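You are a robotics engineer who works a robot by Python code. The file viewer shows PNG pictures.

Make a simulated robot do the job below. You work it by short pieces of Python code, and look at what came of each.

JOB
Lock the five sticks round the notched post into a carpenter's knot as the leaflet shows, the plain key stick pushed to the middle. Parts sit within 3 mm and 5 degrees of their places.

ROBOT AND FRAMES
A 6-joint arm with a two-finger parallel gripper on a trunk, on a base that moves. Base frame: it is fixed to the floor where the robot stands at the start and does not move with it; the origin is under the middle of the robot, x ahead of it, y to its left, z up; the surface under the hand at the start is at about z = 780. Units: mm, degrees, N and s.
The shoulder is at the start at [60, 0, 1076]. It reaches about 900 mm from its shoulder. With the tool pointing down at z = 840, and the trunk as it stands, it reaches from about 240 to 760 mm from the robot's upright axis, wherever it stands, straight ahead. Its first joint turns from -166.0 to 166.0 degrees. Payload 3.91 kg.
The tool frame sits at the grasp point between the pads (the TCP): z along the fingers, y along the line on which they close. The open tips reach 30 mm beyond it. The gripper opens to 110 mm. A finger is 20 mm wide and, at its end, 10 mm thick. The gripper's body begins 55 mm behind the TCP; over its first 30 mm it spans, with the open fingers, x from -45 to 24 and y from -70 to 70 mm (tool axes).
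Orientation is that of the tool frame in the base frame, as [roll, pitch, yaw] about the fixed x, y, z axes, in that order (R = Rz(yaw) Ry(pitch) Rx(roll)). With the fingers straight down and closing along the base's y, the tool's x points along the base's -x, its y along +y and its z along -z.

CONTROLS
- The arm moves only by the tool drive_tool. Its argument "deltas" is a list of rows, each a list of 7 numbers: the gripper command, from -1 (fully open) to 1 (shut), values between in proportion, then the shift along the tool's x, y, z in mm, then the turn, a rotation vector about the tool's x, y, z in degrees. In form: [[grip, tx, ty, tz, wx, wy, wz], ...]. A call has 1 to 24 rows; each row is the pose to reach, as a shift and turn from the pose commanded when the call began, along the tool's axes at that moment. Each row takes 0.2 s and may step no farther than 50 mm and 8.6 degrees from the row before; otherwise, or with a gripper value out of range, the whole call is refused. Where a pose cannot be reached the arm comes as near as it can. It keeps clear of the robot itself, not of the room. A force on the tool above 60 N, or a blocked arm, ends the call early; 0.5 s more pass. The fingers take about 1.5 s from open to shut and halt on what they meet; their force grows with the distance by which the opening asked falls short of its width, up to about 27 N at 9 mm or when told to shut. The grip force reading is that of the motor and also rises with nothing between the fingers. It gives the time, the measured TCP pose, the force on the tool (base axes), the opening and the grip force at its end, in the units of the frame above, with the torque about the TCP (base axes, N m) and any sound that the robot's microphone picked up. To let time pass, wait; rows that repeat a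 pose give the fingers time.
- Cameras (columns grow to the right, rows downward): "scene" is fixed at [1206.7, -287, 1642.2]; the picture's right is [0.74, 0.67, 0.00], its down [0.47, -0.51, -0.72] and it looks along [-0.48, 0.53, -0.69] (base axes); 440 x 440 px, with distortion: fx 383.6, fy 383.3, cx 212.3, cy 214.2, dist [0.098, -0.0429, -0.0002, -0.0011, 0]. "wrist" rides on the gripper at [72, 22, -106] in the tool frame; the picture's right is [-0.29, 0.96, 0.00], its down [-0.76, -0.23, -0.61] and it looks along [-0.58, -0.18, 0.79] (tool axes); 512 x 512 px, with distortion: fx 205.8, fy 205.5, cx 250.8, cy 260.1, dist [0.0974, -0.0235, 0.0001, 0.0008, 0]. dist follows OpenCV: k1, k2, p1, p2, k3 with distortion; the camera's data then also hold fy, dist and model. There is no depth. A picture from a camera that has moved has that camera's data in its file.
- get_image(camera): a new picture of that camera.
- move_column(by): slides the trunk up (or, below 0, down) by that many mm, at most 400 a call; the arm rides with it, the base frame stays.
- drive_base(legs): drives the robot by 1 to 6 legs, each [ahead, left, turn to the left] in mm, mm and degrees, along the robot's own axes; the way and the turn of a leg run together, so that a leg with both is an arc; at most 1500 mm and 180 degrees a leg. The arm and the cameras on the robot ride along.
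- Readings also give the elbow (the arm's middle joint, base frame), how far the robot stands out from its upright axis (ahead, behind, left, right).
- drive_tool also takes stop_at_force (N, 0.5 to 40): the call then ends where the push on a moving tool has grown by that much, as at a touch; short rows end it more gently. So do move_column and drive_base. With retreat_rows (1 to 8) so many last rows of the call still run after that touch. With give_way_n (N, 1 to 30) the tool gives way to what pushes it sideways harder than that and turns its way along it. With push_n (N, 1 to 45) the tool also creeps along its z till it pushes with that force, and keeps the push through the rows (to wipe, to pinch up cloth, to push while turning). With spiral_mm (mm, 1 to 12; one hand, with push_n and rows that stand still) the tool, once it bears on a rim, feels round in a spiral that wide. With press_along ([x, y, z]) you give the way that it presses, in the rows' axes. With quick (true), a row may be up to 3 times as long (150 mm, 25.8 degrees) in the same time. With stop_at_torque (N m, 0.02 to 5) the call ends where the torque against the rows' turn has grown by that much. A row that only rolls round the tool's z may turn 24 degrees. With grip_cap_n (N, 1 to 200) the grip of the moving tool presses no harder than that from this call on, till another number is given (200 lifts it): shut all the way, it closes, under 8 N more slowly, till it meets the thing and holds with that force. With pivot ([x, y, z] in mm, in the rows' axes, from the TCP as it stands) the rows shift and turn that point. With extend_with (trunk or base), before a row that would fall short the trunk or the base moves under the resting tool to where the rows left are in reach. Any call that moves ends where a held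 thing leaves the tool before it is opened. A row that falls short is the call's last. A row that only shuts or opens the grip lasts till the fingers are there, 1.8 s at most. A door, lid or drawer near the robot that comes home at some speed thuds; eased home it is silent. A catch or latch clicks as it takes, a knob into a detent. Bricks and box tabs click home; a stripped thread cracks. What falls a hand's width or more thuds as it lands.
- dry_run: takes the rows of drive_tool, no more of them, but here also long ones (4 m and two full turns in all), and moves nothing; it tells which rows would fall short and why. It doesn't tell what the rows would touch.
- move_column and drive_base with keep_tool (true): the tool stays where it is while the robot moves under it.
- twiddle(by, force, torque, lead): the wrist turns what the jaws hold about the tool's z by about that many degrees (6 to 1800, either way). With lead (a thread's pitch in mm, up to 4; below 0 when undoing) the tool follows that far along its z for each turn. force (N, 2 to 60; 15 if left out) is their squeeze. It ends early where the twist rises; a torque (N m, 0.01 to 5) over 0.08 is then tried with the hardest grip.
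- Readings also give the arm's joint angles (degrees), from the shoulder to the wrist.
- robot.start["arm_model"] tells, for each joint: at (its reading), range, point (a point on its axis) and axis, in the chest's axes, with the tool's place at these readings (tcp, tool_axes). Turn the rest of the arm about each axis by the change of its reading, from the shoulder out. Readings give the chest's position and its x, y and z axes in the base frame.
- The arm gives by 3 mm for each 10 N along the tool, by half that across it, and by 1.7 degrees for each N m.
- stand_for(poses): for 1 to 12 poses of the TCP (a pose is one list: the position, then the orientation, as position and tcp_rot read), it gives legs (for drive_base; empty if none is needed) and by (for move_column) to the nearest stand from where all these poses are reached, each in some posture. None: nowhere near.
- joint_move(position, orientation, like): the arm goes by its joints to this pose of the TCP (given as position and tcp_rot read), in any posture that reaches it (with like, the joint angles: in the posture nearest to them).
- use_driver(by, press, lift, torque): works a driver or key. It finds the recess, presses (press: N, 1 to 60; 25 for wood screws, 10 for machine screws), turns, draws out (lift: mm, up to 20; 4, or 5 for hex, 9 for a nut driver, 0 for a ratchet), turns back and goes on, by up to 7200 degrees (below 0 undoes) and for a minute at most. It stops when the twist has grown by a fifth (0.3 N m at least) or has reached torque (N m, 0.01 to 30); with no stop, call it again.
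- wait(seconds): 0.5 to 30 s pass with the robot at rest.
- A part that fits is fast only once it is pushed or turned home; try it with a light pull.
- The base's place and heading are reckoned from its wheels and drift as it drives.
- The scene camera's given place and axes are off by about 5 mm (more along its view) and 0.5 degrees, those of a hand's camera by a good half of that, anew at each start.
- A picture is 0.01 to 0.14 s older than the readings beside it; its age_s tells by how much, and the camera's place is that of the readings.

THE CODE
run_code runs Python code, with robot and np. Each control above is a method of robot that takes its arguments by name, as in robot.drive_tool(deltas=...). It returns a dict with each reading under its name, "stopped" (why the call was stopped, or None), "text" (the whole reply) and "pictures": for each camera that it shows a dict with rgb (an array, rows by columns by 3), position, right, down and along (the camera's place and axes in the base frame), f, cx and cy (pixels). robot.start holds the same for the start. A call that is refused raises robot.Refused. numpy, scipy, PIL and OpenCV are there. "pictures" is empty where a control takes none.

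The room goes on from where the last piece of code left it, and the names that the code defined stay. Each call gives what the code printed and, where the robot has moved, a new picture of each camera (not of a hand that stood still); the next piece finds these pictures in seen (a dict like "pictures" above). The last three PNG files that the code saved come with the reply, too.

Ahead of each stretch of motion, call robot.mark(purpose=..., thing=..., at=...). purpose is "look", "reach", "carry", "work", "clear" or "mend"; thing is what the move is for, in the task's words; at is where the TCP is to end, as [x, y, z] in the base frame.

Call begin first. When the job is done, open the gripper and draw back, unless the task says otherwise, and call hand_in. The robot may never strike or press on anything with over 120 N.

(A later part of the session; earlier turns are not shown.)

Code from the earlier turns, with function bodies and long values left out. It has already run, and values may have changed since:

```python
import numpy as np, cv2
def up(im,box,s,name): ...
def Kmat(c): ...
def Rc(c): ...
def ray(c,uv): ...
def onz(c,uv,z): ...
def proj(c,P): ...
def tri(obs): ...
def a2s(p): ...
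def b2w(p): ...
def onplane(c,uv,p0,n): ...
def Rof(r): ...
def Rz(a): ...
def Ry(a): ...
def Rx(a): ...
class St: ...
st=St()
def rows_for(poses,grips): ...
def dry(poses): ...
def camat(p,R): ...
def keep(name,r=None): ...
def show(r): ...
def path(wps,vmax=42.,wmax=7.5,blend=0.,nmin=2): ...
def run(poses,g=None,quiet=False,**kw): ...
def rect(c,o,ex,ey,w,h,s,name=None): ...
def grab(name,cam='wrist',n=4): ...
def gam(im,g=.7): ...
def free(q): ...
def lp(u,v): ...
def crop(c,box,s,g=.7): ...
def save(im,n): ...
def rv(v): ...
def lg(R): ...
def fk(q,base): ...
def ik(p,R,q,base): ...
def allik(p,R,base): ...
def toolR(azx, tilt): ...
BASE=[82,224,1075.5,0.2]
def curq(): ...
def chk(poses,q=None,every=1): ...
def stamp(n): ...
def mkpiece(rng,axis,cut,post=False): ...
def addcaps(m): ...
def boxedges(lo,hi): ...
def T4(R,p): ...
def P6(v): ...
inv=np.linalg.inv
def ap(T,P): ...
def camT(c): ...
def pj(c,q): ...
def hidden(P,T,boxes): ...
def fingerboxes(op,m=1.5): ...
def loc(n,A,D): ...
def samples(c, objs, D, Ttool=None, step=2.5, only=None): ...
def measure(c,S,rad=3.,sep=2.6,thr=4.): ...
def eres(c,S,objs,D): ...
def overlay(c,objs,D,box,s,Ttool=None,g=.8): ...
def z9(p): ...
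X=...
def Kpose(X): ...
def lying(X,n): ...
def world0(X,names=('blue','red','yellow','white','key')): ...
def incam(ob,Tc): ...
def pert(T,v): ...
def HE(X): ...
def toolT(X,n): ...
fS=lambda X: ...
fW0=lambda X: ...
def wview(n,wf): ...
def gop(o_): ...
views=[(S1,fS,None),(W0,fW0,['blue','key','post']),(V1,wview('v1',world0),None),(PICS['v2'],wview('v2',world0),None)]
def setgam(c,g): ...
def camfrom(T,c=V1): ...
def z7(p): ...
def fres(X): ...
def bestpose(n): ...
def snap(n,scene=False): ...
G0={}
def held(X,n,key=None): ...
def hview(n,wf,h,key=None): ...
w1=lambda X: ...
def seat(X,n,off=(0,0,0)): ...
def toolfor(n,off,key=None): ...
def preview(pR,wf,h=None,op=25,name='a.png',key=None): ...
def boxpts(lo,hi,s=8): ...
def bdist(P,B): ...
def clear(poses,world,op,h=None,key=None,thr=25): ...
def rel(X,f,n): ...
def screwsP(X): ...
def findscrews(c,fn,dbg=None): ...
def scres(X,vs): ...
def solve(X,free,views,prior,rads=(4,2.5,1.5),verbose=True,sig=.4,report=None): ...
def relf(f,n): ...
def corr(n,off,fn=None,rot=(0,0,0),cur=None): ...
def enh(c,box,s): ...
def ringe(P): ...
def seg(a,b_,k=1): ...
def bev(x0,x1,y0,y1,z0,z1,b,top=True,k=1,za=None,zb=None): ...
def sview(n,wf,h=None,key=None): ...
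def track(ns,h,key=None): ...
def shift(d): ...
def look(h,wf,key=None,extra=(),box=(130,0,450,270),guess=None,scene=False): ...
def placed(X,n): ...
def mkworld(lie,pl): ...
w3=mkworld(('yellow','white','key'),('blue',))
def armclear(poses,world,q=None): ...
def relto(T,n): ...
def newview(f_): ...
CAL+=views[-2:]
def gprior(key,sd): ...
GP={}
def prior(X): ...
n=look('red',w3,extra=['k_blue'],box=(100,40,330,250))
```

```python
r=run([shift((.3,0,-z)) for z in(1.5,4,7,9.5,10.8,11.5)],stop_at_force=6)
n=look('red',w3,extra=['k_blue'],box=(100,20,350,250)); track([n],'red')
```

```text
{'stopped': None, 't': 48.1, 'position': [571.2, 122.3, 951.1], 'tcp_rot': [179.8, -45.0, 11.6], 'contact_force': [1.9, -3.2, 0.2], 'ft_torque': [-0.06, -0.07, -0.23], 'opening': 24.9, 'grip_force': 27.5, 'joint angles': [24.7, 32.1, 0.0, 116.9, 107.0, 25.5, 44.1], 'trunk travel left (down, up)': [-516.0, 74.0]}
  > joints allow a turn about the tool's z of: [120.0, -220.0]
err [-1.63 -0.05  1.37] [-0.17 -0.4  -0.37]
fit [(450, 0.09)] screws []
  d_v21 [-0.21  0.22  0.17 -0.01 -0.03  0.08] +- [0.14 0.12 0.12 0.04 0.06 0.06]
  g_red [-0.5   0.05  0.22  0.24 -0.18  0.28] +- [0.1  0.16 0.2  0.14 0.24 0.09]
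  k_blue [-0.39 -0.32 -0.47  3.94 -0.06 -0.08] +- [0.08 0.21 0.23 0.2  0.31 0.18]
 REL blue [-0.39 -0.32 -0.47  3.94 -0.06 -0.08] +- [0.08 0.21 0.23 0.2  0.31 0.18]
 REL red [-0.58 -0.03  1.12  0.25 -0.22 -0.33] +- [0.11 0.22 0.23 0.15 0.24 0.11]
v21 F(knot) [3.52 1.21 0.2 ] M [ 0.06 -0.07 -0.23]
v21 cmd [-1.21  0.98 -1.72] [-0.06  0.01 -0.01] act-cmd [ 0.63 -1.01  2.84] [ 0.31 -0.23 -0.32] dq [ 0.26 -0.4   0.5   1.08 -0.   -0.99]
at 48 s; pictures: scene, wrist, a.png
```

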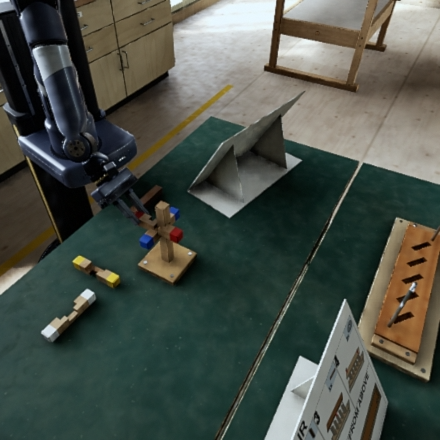

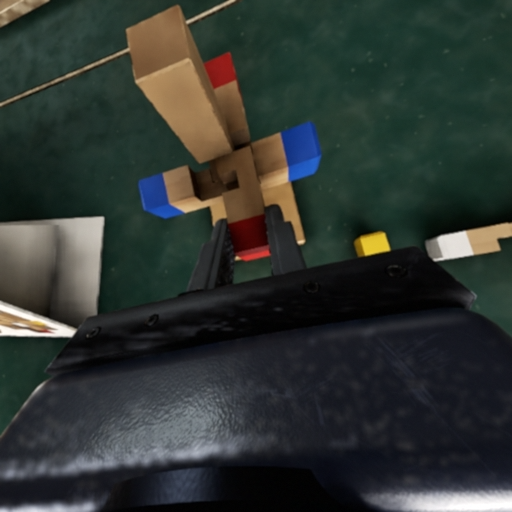

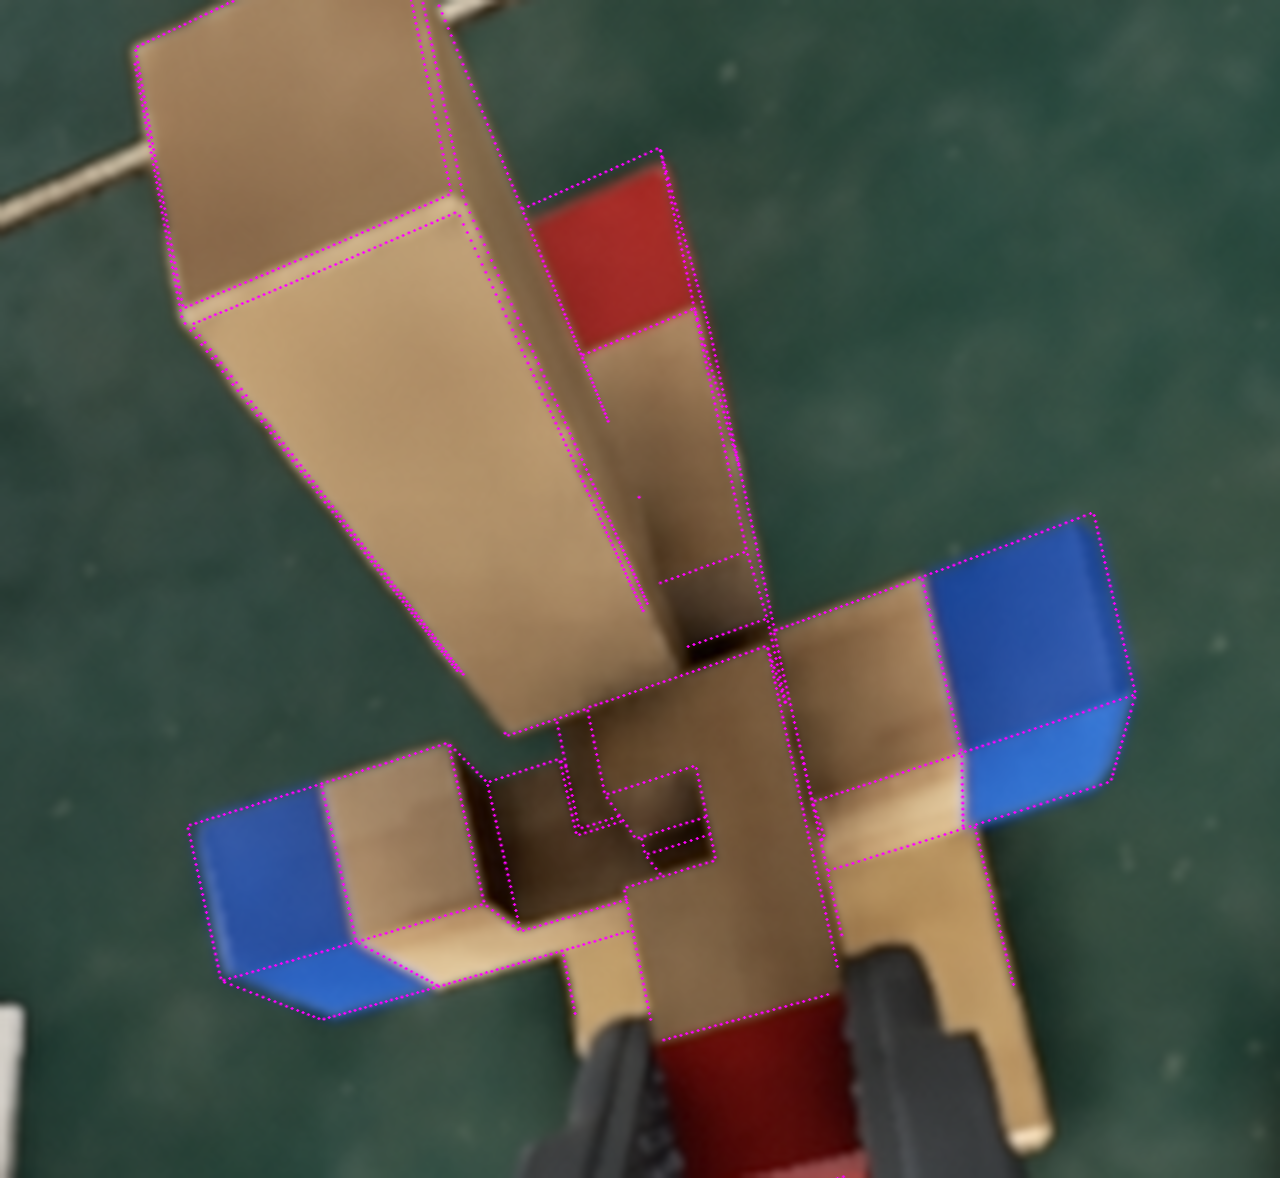

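```python
r=run([shift((.8,.1,-.3)),shift((.8,.1,-.6))])
n=look('red',w3,extra=['k_blue'],box=(100,20,350,250)); track([n],'red')
```

```text
{'stopped': None, 't': 48.6, 'position': [571.3, 122.1, 949.9], 'tcp_rot': [180.0, -44.7, 11.6], 'contact_force': [0.8, -2.1, 0.9], 'ft_torque': [-0.05, -0.03, -0.23], 'opening': 24.9, 'grip_force': 27.1, 'joint angles': [24.8, 32.3, 0.0, 116.8, 106.8, 25.6, 44.1], 'trunk travel left (down, up)': [-516.0, 74.0]}
  > joints allow a turn about the tool's z of: [120.0, -220.0]
err [-1.79  0.51  0.77] [-0.09 -0.08 -0.23]
fit [(455, 0.09)] screws []
  d_v22 [-0.15  0.35  0.01  0.   -0.07  0.07] +- [0.13 0.12 0.11 0.03 0.06 0.06]
  g_red [-0.5   0.04  0.22  0.23 -0.18  0.27] +- [0.1  0.15 0.2  0.14 0.23 0.09]
  k_blue [-0.41 -0.39 -0.38  3.33  0.02  0.02] +- [0.08 0.2  0.21 0.19 0.28 0.17]
 REL blue [-0.41 -0.39 -0.38  3.33  0.02  0.02] +- [0.08 0.2  0.21 0.19 0.28 0.17]
 REL red [-0.59 -0.19 -0.27  0.09 -0.13 -0.21] +- [0.11 0.21 0.22 0.15 0.24 0.11]
v22 F(knot) [2.22 0.35 0.9 ] M [ 0.02 -0.06 -0.23]
v22 cmd [-0.41  1.07 -2.32] [-0.08  0.01 -0.01] act-cmd [-0.18 -1.26  2.05] [ 0.17 -0.14 -0.2 ] dq [ 0.26 -0.35  0.49  0.89  0.03 -0.9 ]
at 49 s; pictures: scene, wrist, a.png
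```

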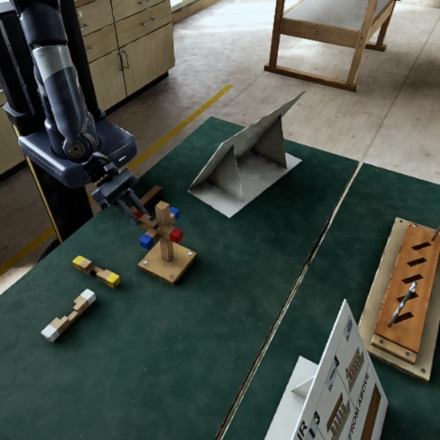

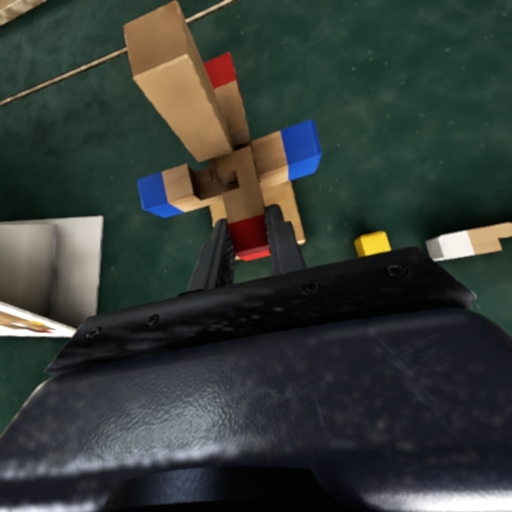

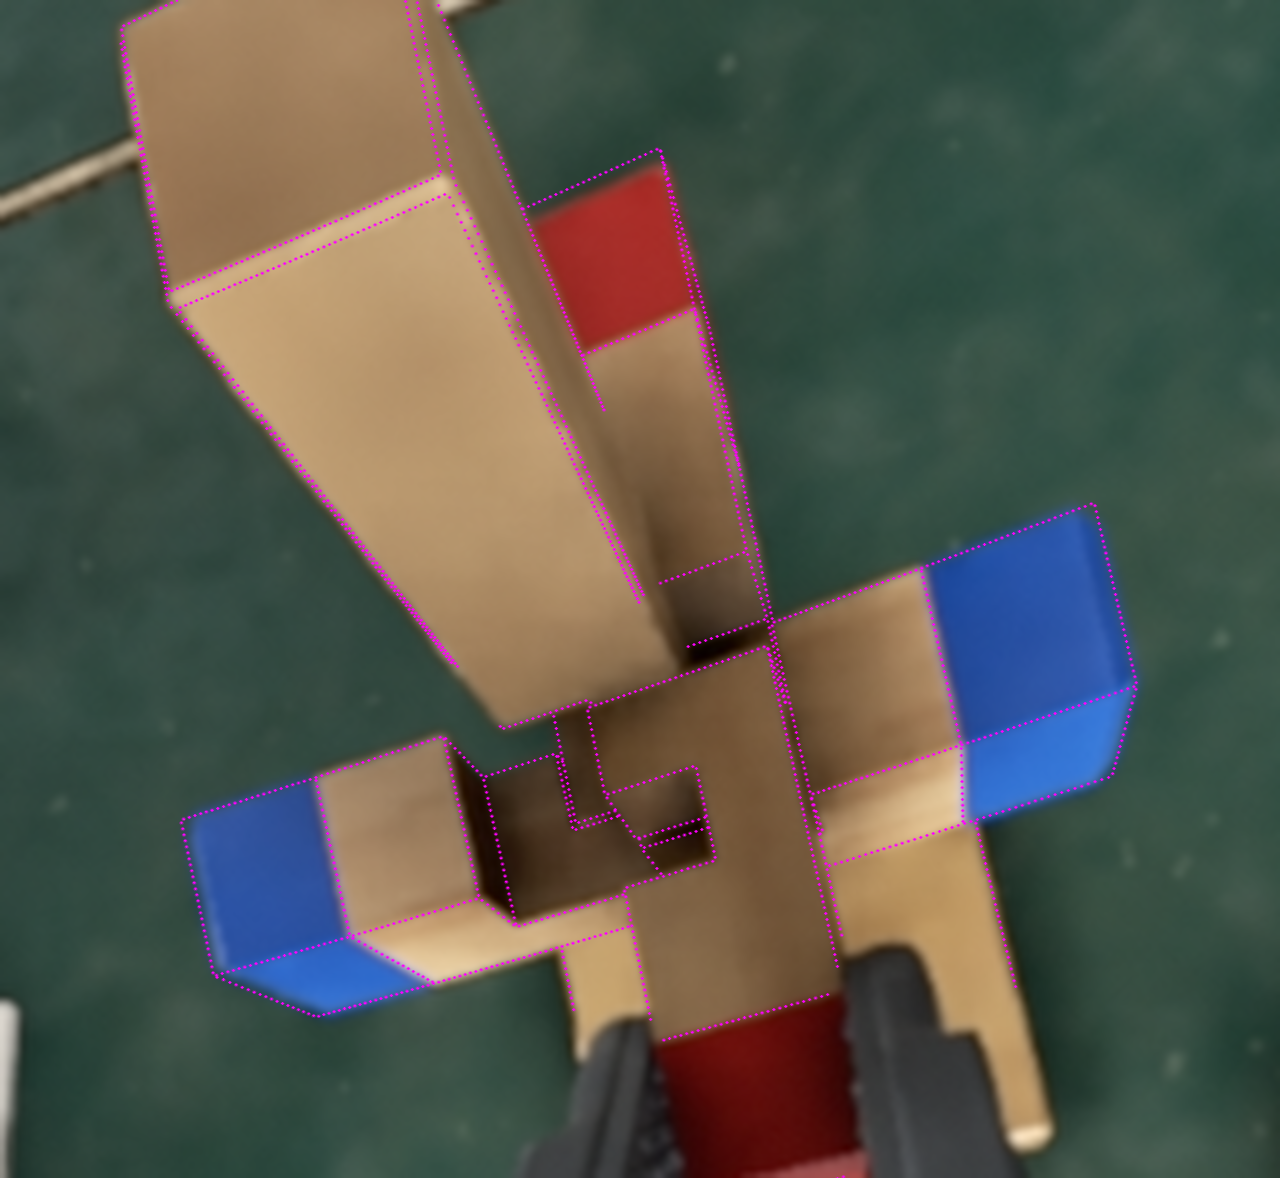

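```python
X['k_red']=np.array([-.4,0,-.2,0,0,0.]); GP.clear()
w4=mkworld(('yellow','white','key'),('blue','red')); w5=mkworld(('white','key'),('blue','red'))
pb=shift((0,-42,22))
robot.mark(purpose='clear',thing='red stick',at=pb[0].tolist())
p0=shift((.4,0,0))
r=run([p0,p0],g=[gop(30),gop(52)],quiet=True)
r=run(path([pb],vmax=25))
n=look(None,w4,extra=['k_blue','k_red'],scene=True,box=(100,0,350,230)); CAL_red=views[-1]
```

```text
{'stopped': None, 't': 51.1, 'position': [531.1, 114.0, 973.6], 'tcp_rot': [-179.5, -44.4, 11.7], 'contact_force': [-0.8, -0.7, 0.7], 'ft_torque': [-0.02, -0.02, 0.02], 'opening': 52.2, 'grip_force': 0.0, 'joint angles': [29.9, 25.3, 0.0, 121.7, 95.8, 28.1, 51.2], 'trunk travel left (down, up)': [-516.0, 74.0]}
  > joints allow a turn about the tool's z of: [120.0, -220.0]
err [-0.88  0.99  2.47] [0.2  0.29 0.22]
fit [(453, 0.09)] screws [ 0.65 -0.23]
  d_v23 [ 0.42 -0.39  0.2  -0.06 -0.07 -0.06] +- [0.25 0.16 0.16 0.04 0.08 0.04]
  k_blue [-0.4   0.61 -0.78  1.07  0.11  0.01] +- [0.1  0.29 0.32 0.22 0.36 0.27]
  k_red [-0.33 -0.55 -0.3   0.57  0.04 -0.31] +- [0.37 0.95 1.05 0.5  0.96 0.29]
 REL blue [-0.4   0.61 -0.78  1.07  0.11  0.01] +- [0.1  0.29 0.32 0.22 0.36 0.27]
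 REL red [-0.33 -0.55 -0.3   0.57  0.04 -0.31] +- [0.37 0.95 1.05 0.5  0.96 0.29]
v23 F(knot) [ 0.52 -0.93  0.7 ] M [ 0.02 -0.02  0.02]
at 51 s; pictures: scene, wrist, a.png
```

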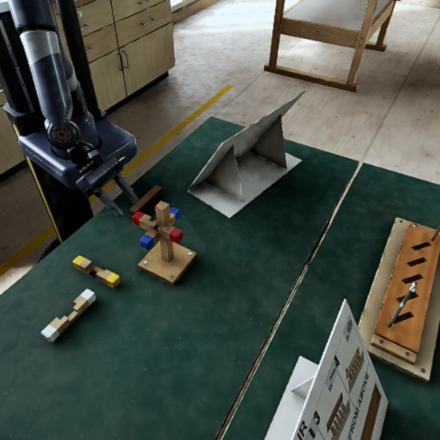

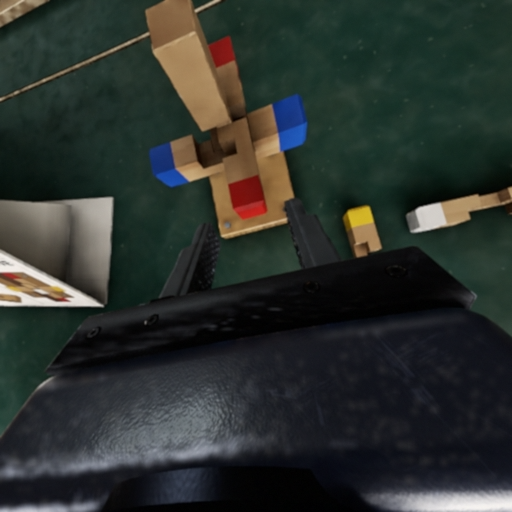

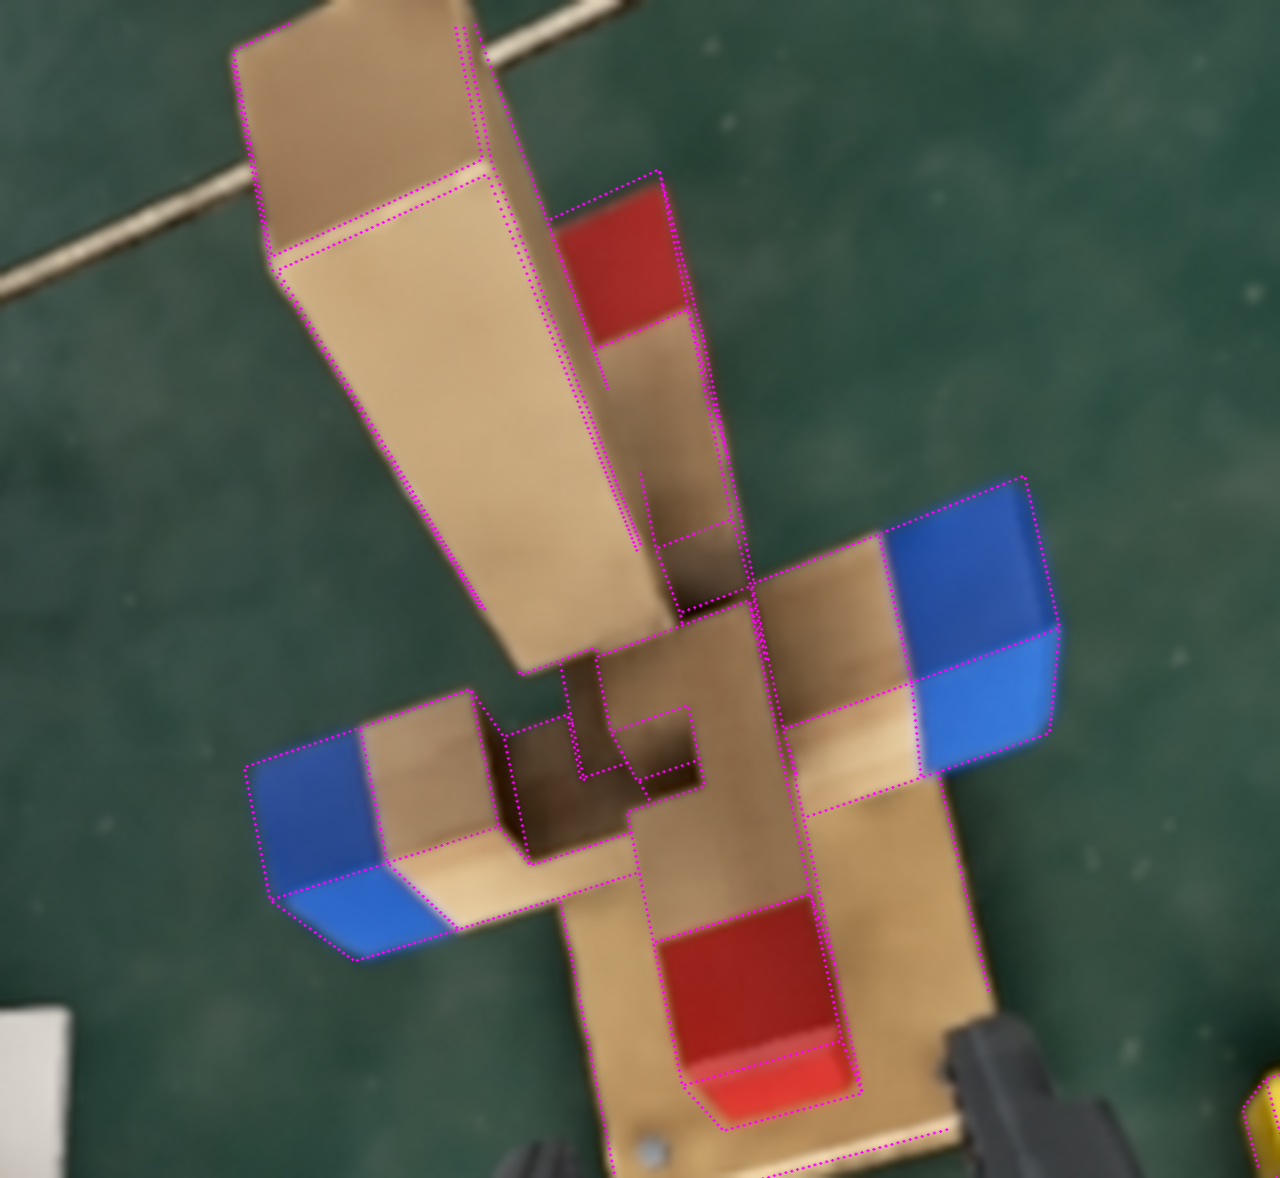

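```python
def tipR(tip,az,t): R=toolR(az,t); return np.array(tip,float)-30*R[:,2],R
Ty=lying(X,'yellow'); ay=X['yellow'][2]
for t1,t2 in[(45,45),(40,40)]:
    print('==',t1,t2)
    pk=tipR(ap(Ty,[-46,0,0])+[0,0,-12.8+3.5+10*np.sin(np.radians(t1))],ay+180,-t1)
    print([q.round() for q in allik(*pk,BASE)])
    G0['yellow']=inv(T4(pk[1],pk[0]))@Ty; X['g_yellow']=np.zeros(6)
    pre=pk[0]+[0,0,40]
    ps=path([(st.p*.62+pre*.38+[0,0,18],toolR(ay,45)@Rz(-60)),(st.p*.28+pre*.72+[0,0,12],toolR(ay,t1)@Rz(-120)),(pre,pk[1])],wmax=8.2,blend=2)
    q=chk(ps+[pk],every=6); clear(ps+[pk],w4(X),52,thr=40); armclear(ps+[pk],w4(X))
    sv=(st.p,st.R); st.p,st.R=pk
    sp=tipR([490,-10,780.3+72+46],281.8,90-t1)
    ps=path([(pk[0]+[0,0,60],toolR(ay+185,-32)),tipR([490,-14,915],237,0),(sp[0]+[0,0,16],sp[1])],blend=1)
    q=chk(ps,q,every=3); clear(ps,w5(X),25,'yellow',thr=40)
    st.p,st.R=sp
    ps=path([tipR([490,-10,780.3+72+46],281.8,t) for t in np.linspace(90-t1,t2-90,7)[1:]]); q=chk(ps,q,every=4); clear(ps,w5(X),60,thr=40)
    fin=tipR(ap(Kpose(X),[-46,0,13]),281.8,t2); print([q.round() for q in allik(*fin,BASE)]); clear([fin],w5(X),25,thr=70); armclear([fin],w5(X),q=[0,48,89,-50,60,-50])
    st.p,st.R=sv
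```

```text
== 45 45
[array([  56.,   58.,  110.,  101.,   42., -164.]), array([ 56.,  58., 110., -79., -42.,  16.])]
0 [530. 110. 969.] [ 30.  26. 122.  98.  28.  45.] 
6 [512.  69. 947.] [ 39.  31. 121.  97.  33. -10.] 
12 [495.  32. 914.] [ 46.  38. 119.  97.  37. -65.] 
18 [480.  -1. 878.] [  52.   46.  115.   96.   40. -119.] 
24 [470. -23. 812.] [  56.   58.  110.  101.   42. -164.] 
near {('fing', 'red'): (20.0, 0), ('fing', 'yellow'): (13.2, 24), ('cam', 'table'): (31.8, 24), ('fing', 'table'): (3.5, 24)}
arm near {}
0 [470. -23. 828.] [  55.   54.  110.   94.   38. -157.] 
3 [475. -21. 888.] [  48.   41.  106.   47.   33. -114.] 
6 [483. -17. 919.] [ 41.  37. 100.  17.  40. -96.] 
9 [489. -13. 943.] [ 33.  35.  96.  -3.  48. -90.] 
12 [488.  -4. 941.] [ 25.  33. 103. -26.  40. -79.] 
15 [487.   4. 938.] [ 18.  33. 110. -58.  37. -59.] 
18 [486.  11. 936.] [ 13.  35. 116. -83.  41. -42.] 
near {('fing', 'table'): (18.1, 0), ('held', 'table'): (7.4, 0), ('body', 'red'): (33.4, 17)}
0 [486.   9. 921.] [ 15.  37. 115. -81.  37. -45.] 
4 [489.  -3. 927.] [  28.   34.  104.  -18.   35. -116.] 
8 [492. -17. 927.] [  39.   43.   87.   10.   62. -147.] 
12 [494. -30. 920.] [  46.   58.   69.   21.   91. -154.] 
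13 [494. -31. 920.] [  46.   59.   67.   22.   94. -155.] 
near {('body', 'red'): (33.7, 0)}
[array([-16.,  45.,  86., -51.,  65., -56.]), array([-16.,  45.,  86., 129., -65., 124.])]
near {('body', 'leaf'): (59.1, 0), ('wrist', 'leaf'): (30.0, 0), ('fing', 'post'): (26.1, 0), ('fing', 'blue'): (6.6, 0), ('fing', 'red'): (39.5, 0)}
arm near {'leaf': (37, 0)}
== 40 40
[array([  54.,   56.,  110.,   97.,   36., -158.]), array([ 54.,  56., 110., -83., -36.,  22.])]
0 [530. 110. 969.] [ 30.  26. 122.  98.  28.  45.] 
6 [513.  69. 948.] [ 39.  31. 121.  97.  33. -10.] 
12 [496.  32. 915.] [ 45.  37. 118.  90.  34. -58.] 
18 [482.  -1. 879.] [  50.   44.  114.   90.   34. -111.] 
24 [472. -22. 813.] [  54.   56.  110.   97.   36. -158.] 
near {('fing', 'red'): (19.9, 0), ('fing', 'yellow'): (13.2, 24), ('fing', 'table'): (3.5, 24)}
arm near {}
0 [472. -22. 833.] [  53.   52.  110.   88.   34. -149.] 
3 [477. -20. 894.] [  47.   40.  105.   42.   33. -110.] 
6 [485. -16. 924.] [ 40.  36.  99.  14.  42. -95.] 
9 [489. -11. 944.] [ 32.  34.  97.  -6.  47. -89.] 
12 [488.  -3. 940.] [ 24.  33. 104. -33.  39. -73.] 
15 [486.   6. 936.] [ 16.  34. 111. -66.  39. -50.] 
18 [485.  12. 934.] [ 11.  38. 117. -89.  45. -34.] 
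near {('fing', 'table'): (23.1, 0), ('held', 'table'): (13.7, 0), ('body', 'red'): (31.1, 16)}
0 [486.  11. 919.] [ 12.  39. 116. -88.  42. -36.] 
4 [488.  -1. 927.] [  26.   33.  106.  -26.   33. -107.] 
8 [491. -16. 927.] [  38.   41.   89.    9.   59. -145.] 
12 [494. -29. 921.] [  45.   57.   70.   21.   89. -154.] 
14 [495. -32. 918.] [  47.   62.   64.   24.   99. -155.] 
near {('body', 'red'): (33.6, 0)}
[array([-14.,  44.,  86., -46.,  62., -61.]), array([-14.,  44.,  86., 134., -62., 119.])]
near {('body', 'leaf'): (65.7, 0), ('wrist', 'leaf'): (48.6, 0), ('fing', 'post'): (25.5, 0), ('fing', 'blue'): (7.2, 0), ('fing', 'red'): (38.8, 0)}
arm near {'leaf': (55, 0)}
at 51 s; pictures: none, as the robot has not moved
```

```python
t1,t2=42,38
pk=tipR(ap(Ty,[-46,0,0])+[0,0,-12.8+3.5+10*np.sin(np.radians(t1))],ay+180,-t1)
pre=pk[0]+[0,0,38]
ps=path([(st.p*.62+pre*.38+[0,0,18],toolR(ay,45)@Rz(-60)),(st.p*.28+pre*.72+[0,0,12],toolR(ay,t1)@Rz(-120)),(pre,pk[1])],wmax=8.2,blend=2)
print(len(ps)); clear(ps,w4(X),52,thr=40)
robot.mark(purpose='reach',thing='yellow stick',at=pk[0].tolist())
r=run(ps)
n=look(None,w4,box=(60,100,400,320)); CAL.append(views[-1]); relto(lying(X,'yellow'),n)
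```

```text
24
near {('fing', 'red'): (19.9, 0), ('fing', 'yellow'): (20.4, 22)}
{'stopped': None, 't': 56.2, 'position': [471.2, -21.8, 852.3], 'tcp_rot': [-179.8, 41.9, -168.2], 'contact_force': [0.6, 0.6, 0.0], 'ft_torque': [0.01, 0.01, -0.01], 'opening': 52.2, 'grip_force': 0.0, 'joint angles': [54.9, 49.8, 0.0, 111.9, 92.1, 37.7, -152.2], 'trunk travel left (down, up)': [-516.0, 74.0]}
  > joints allow a turn about the tool's z of: [320.0, -20.0]
err [-0.1   0.63  1.48] [-0.17  0.07 -0.02]
fit [(207, 0.13)] screws [-0.19 -0.04  0.02 -0.02]
  d_v24 [ 0.88  0.41  0.06  0.17  0.06 -0.23] +- [0.15 0.1  0.12 0.03 0.05 0.03]
v24 F(knot) [-0.46  0.71  0.  ] M [-0.01  0.01 -0.01]
tip in piece [-45.95   0.12 -37.23] axes x [-0.744, -0.004, 0.668] y [0.004, -1.0, -0.001]
at 56 s; pictures: scene, wrist, a.png
```

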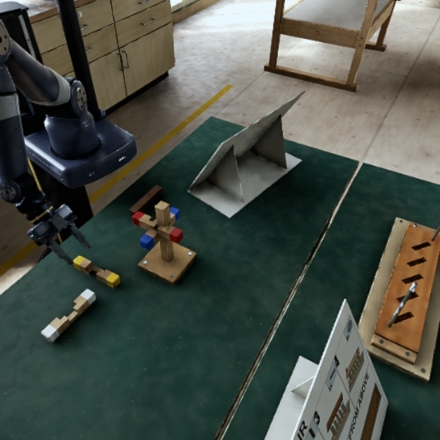

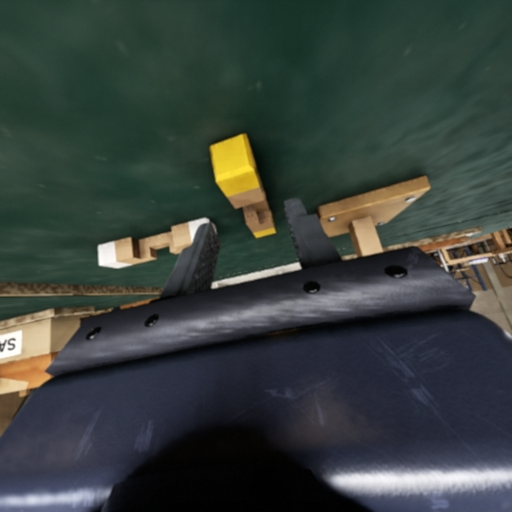

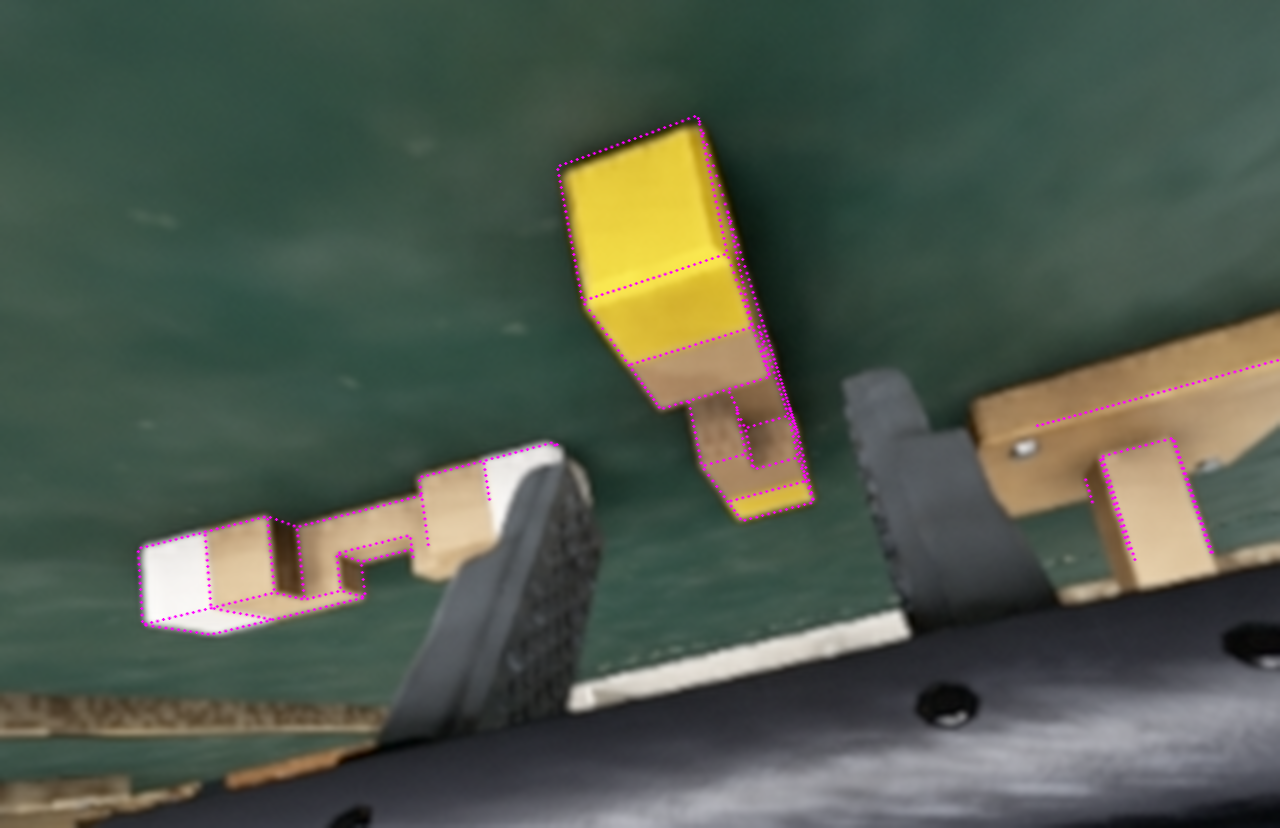

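```python
ps=path([(st.p+[0,0,-39.3],st.R)],vmax=22)
r=run(ps+[ps[-1]],g=[st.g]*len(ps)+[1])
n,v=newview(lambda n:hview(n,w5,'yellow'))
G0['yellow']=inv(toolT(X,n))@lying(X,'yellow'); X['g_yellow']=np.zeros(6)
SS=solve(X,['g_yellow','d_'+n],[v],prior,rads=(4,2,1.5)); print(held(X,'yellow'))
A=inv(lying(X,'yellow'))@toolT(X,n)@held(X,'yellow'); print(A[:3,3],lg(A[:3,:3]))
ob,Tt=v[1](X); save(overlay(v[0],ob,X['D'],(80,130,420,320),3.7,Tt),'a.png')
```

```text
{'stopped': None, 't': 57.8, 'position': [470.4, -22.9, 812.7], 'tcp_rot': [-179.9, 41.8, -168.4], 'contact_force': [0.5, -0.2, 2.3], 'ft_torque': [-0.03, 0.03, 0.03], 'opening': 25.3, 'grip_force': 27.4, 'joint angles': [55.1, 56.9, 0.0, 109.9, 98.5, 38.2, -160.3], 'trunk travel left (down, up)': [-516.0, 74.0]}
  > joints allow a turn about the tool's z of: [330.0, -10.0]
err [-0.9  -0.47  1.18] [-0.11  0.18 -0.15]
fit [(167, 0.15)] screws []
  g_yellow [ 0.07  0.97  0.03 -0.06 -0.08  0.13] +- [2.38 0.5  0.56 0.89 0.25 0.33]
  d_v25 [ 0.16  0.17 -0.04 -0.    0.01  0.01] +- [0.55 0.34 0.28 0.06 0.09 0.09]
[[ -0.74  -0.     0.67 -36.94]
 [  0.    -1.    -0.     0.34]
 [  0.67  -0.     0.74  60.37]
 [  0.     0.     0.     1.  ]]
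[0.25 0.83 0.09] [-0.06 -0.1   0.12]
at 58 s; pictures: scene, wrist, a.png
```

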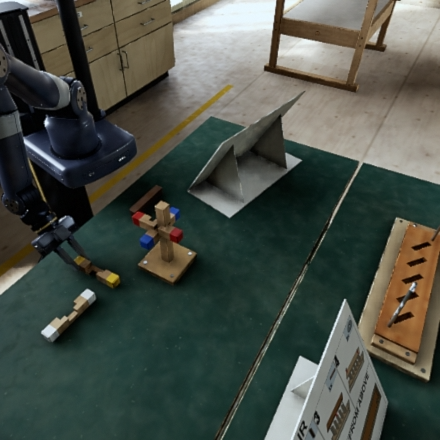

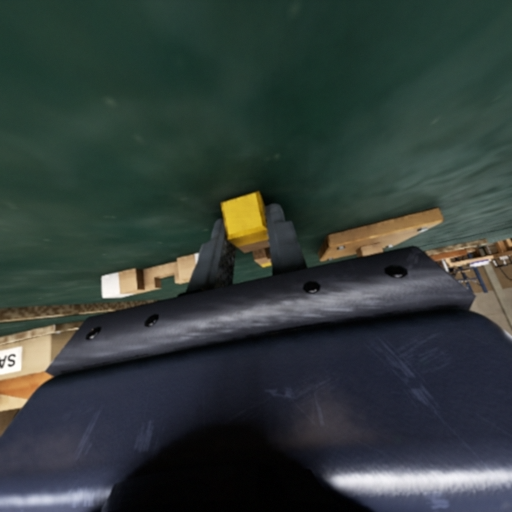

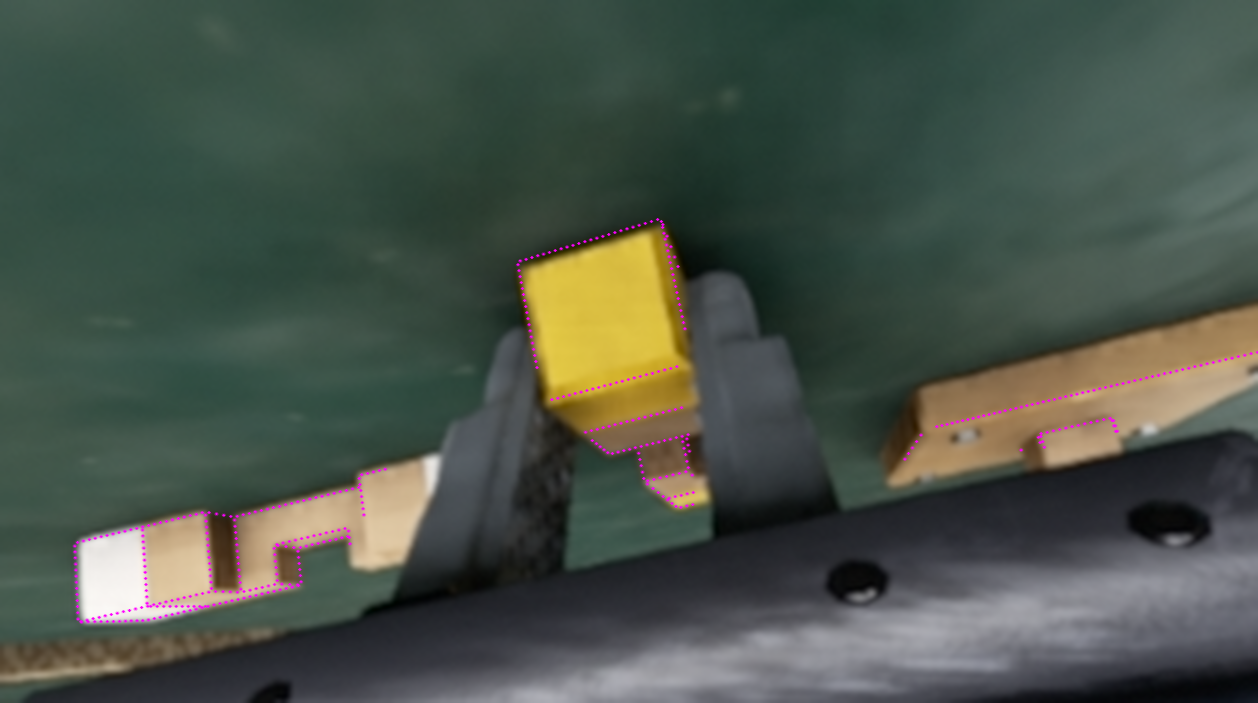

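```python
Kr=Kpose(X)[:3,:3]
TSy=T4(np.c_[-Kr[:,2],Kr[:,1],Kr[:,0]],[480,-30,X['tz'][0]+72])
def toolat(T,n,dz=0,key=None): A=T@inv(held(X,n,key)); return A[:3,3]+[0,0,dz],A[:3,:3]
sp=toolat(TSy,'yellow',9)
ps=path([(st.p+[0,0,62],toolR(ay+184,-33)),tipR([485,-24,922],237,0),sp],blend=1)
chk(ps,every=3); clear(ps,w5(X),25,'yellow',thr=50)
robot.mark(purpose='carry',thing='yellow stick (stood on end to turn it over)',at=toolat(TSy,'yellow')[0].tolist())
r=run(ps)
gprior('g_yellow',[.5,.5,.5,.3,1,.3])
n=look('yellow',w5,scene=True,box=(0,0,512,330))
A=inv(TSy)@toolT(X,n)@held(X,'yellow'); print(A[:3,3],lg(A[:3,:3]))
```

```text
0 [471. -22. 832.] [  54.   53.  110.   91.   35. -152.] 
3 [475. -23. 895.] [  48.   40.  106.   44.   33. -112.] 
6 [481. -24. 927.] [ 41.  36.  99.  15.  42. -96.] 
9 [484. -23. 950.] [ 34.  34.  96.  -5.  48. -91.] 
12 [481. -18. 943.] [ 27.  33. 103. -30.  39. -78.] 
15 [478. -14. 935.] [ 20.  34. 111. -65.  36. -54.] 
18 [476. -10. 929.] [ 16.  38. 117. -92.  41. -35.] 
near {('fing', 'table'): (21.7, 0), ('held', 'white'): (48.7, 0), ('held', 'table'): (9.2, 17), ('body', 'red'): (46.2, 17)}
{'stopped': None, 't': 62.0, 'position': [477.4, -8.6, 930.6], 'tcp_rot': [179.8, -48.1, -78.3], 'contact_force': [-0.5, -0.2, -0.9], 'ft_torque': [0.06, 0.01, 0.0], 'opening': 25.2, 'grip_force': 26.9, 'joint angles': [15.7, 37.4, 0.0, 117.2, -91.5, 41.7, -35.3], 'trunk travel left (down, up)': [-516.0, 74.0]}
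  > joints allow a turn about the tool's z of: [200.0, -130.0]
err [1.22 1.54 1.44] [-0.07  0.15 -0.19]
fit [(145, 0.12)] screws []
  d_v26 [-0.27  0.07  0.07 -0.03 -0.    0.04] +- [0.37 0.38 0.47 0.08 0.09 0.07]
  g_yellow [ 0.07  0.94 -0.02 -0.06 -0.11  0.13] +- [0.48 0.21 0.18 0.29 0.26 0.24]
 REL yellow [ 141.11 -189.82  -80.76    0.02   89.9    -0.29] +- [0.4  0.35 0.66 0.31 0.27 0.31]
v26 F(knot) [ 0.09 -0.53 -0.9 ] M [0.   0.06 0.  ]
[-10.71  -0.12  -0.82] [ 0.19 -0.1  -0.17]
at 62 s; pictures: scene, wrist, a.png
```

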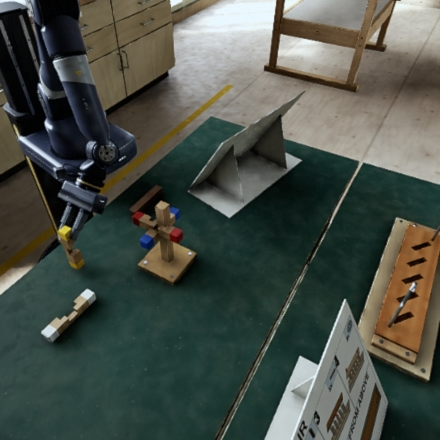

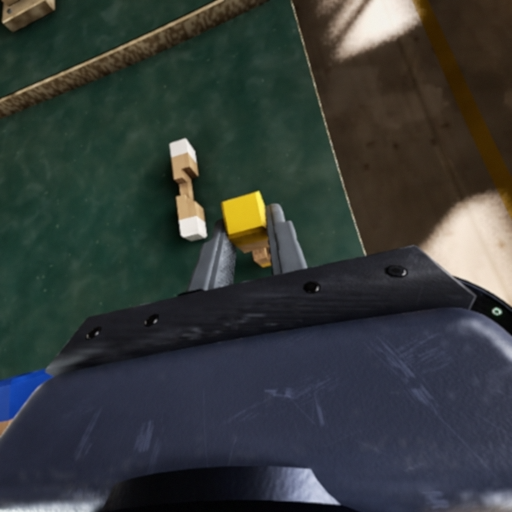

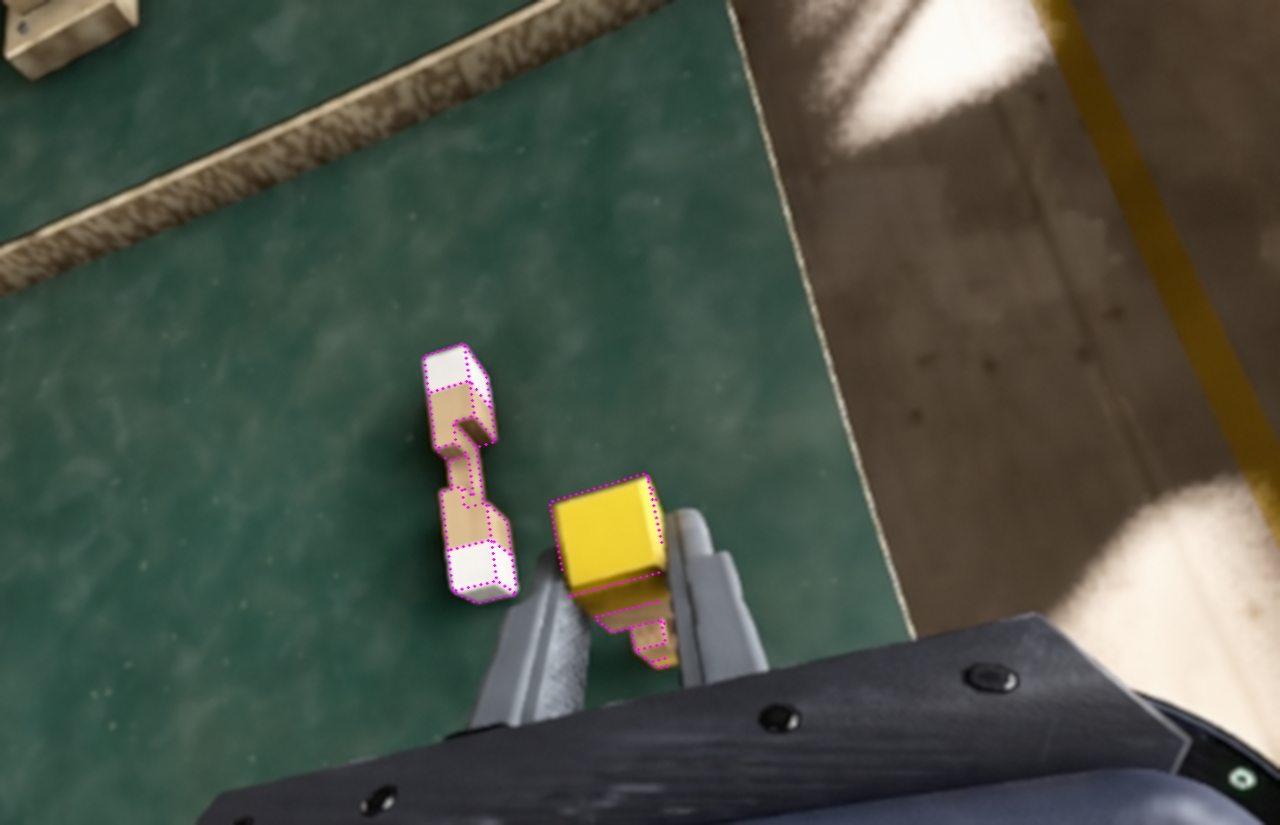

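```python
r=run([(st.p+[0,0,-z],st.R) for z in(3.5,7,9,10,10.8)],stop_at_force=8)
```

```text
{'stopped': None, 't': 63.4, 'position': [475.8, -10.1, 919.9], 'tcp_rot': [179.6, -48.2, -78.3], 'contact_force': [-0.5, 0.2, 0.7], 'ft_torque': [-0.04, 0.04, -0.03], 'opening': 25.2, 'grip_force': 26.9, 'joint angles': [15.9, 39.3, 0.0, 117.0, -93.5, 41.7, -32.9], 'trunk travel left (down, up)': [-516.0, 74.0]}
  > joints allow a turn about the tool's z of: [200.0, -140.0]
err [-0.38  0.04  1.54] [-0.2   0.26 -0.34]
at 63 s; pictures: scene, wrist
```

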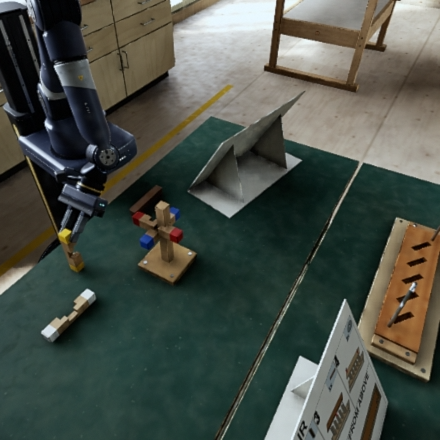

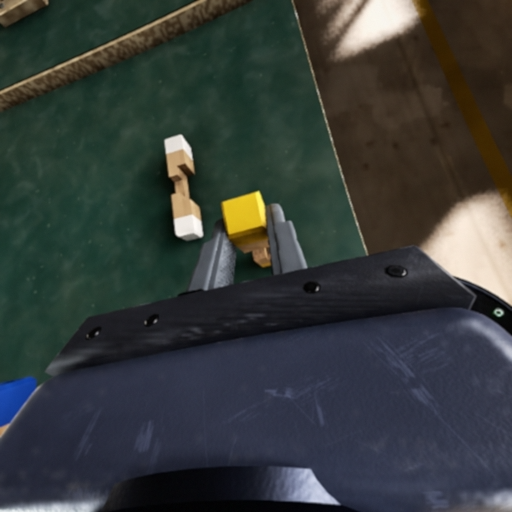

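```python
p0=(st.p+[0,0,-.25],st.R)
robot.mark(purpose='reach',thing='yellow stick (new grip from its top side)',at=tipR([480,-30,898],281.8,t2-90)[0].tolist())
r=run([p0,p0,p0],g=[1,gop(30),gop(56)])
X['k_ys']=np.zeros(6)
def w6(X): w=w5(X); w['yellow']=TSy@P6(X['k_ys']); return w
GP.clear(); gprior('k_ys',[.3,5,5,3,.3,.3])
n,v=newview(lambda n:wview(n,w6))
SS=solve(X,['k_ys','d_'+n],[v],prior,rads=(4,2,1.5)); relto(w6(X)['yellow'],n)
ob,Tt=v[1](X); save(overlay(v[0],ob,X['D'],(130,110,350,300),5,Tt),'a.png')
```

```text
{'stopped': None, 't': 64.7, 'position': [476.9, -10.2, 919.2], 'tcp_rot': [179.7, -48.1, -78.1], 'contact_force': [0.5, -0.2, 0.6], 'ft_torque': [0.01, -0.01, 0.01], 'opening': 56.0, 'grip_force': 0.0, 'joint angles': [16.1, 39.4, 0.0, 117.1, -94.2, 41.5, -32.4], 'trunk travel left (down, up)': [-516.0, 74.0]}
  > mean force: [0.07, 0.09, -0.34]
  > joints allow a turn about the tool's z of: [200.0, -140.0]
err [ 0.72 -0.06  1.09] [-0.09  0.22 -0.07]
fit [(162, 0.12)] screws []
  k_ys [ 0.01 -1.24  0.91  0.16 -0.05  0.06] +- [0.3  0.32 0.33 1.06 0.19 0.2 ]
  d_v27 [-0.55 -0.27  0.2  -0.05  0.01  0.02] +- [0.37 0.36 0.49 0.08 0.09 0.07]
tip in piece [-47.1    1.1    2.38] axes x [-0.744, 0.004, 0.668] y [-0.004, -1.0, 0.001]
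at 65 s; pictures: scene, wrist, a.png
```

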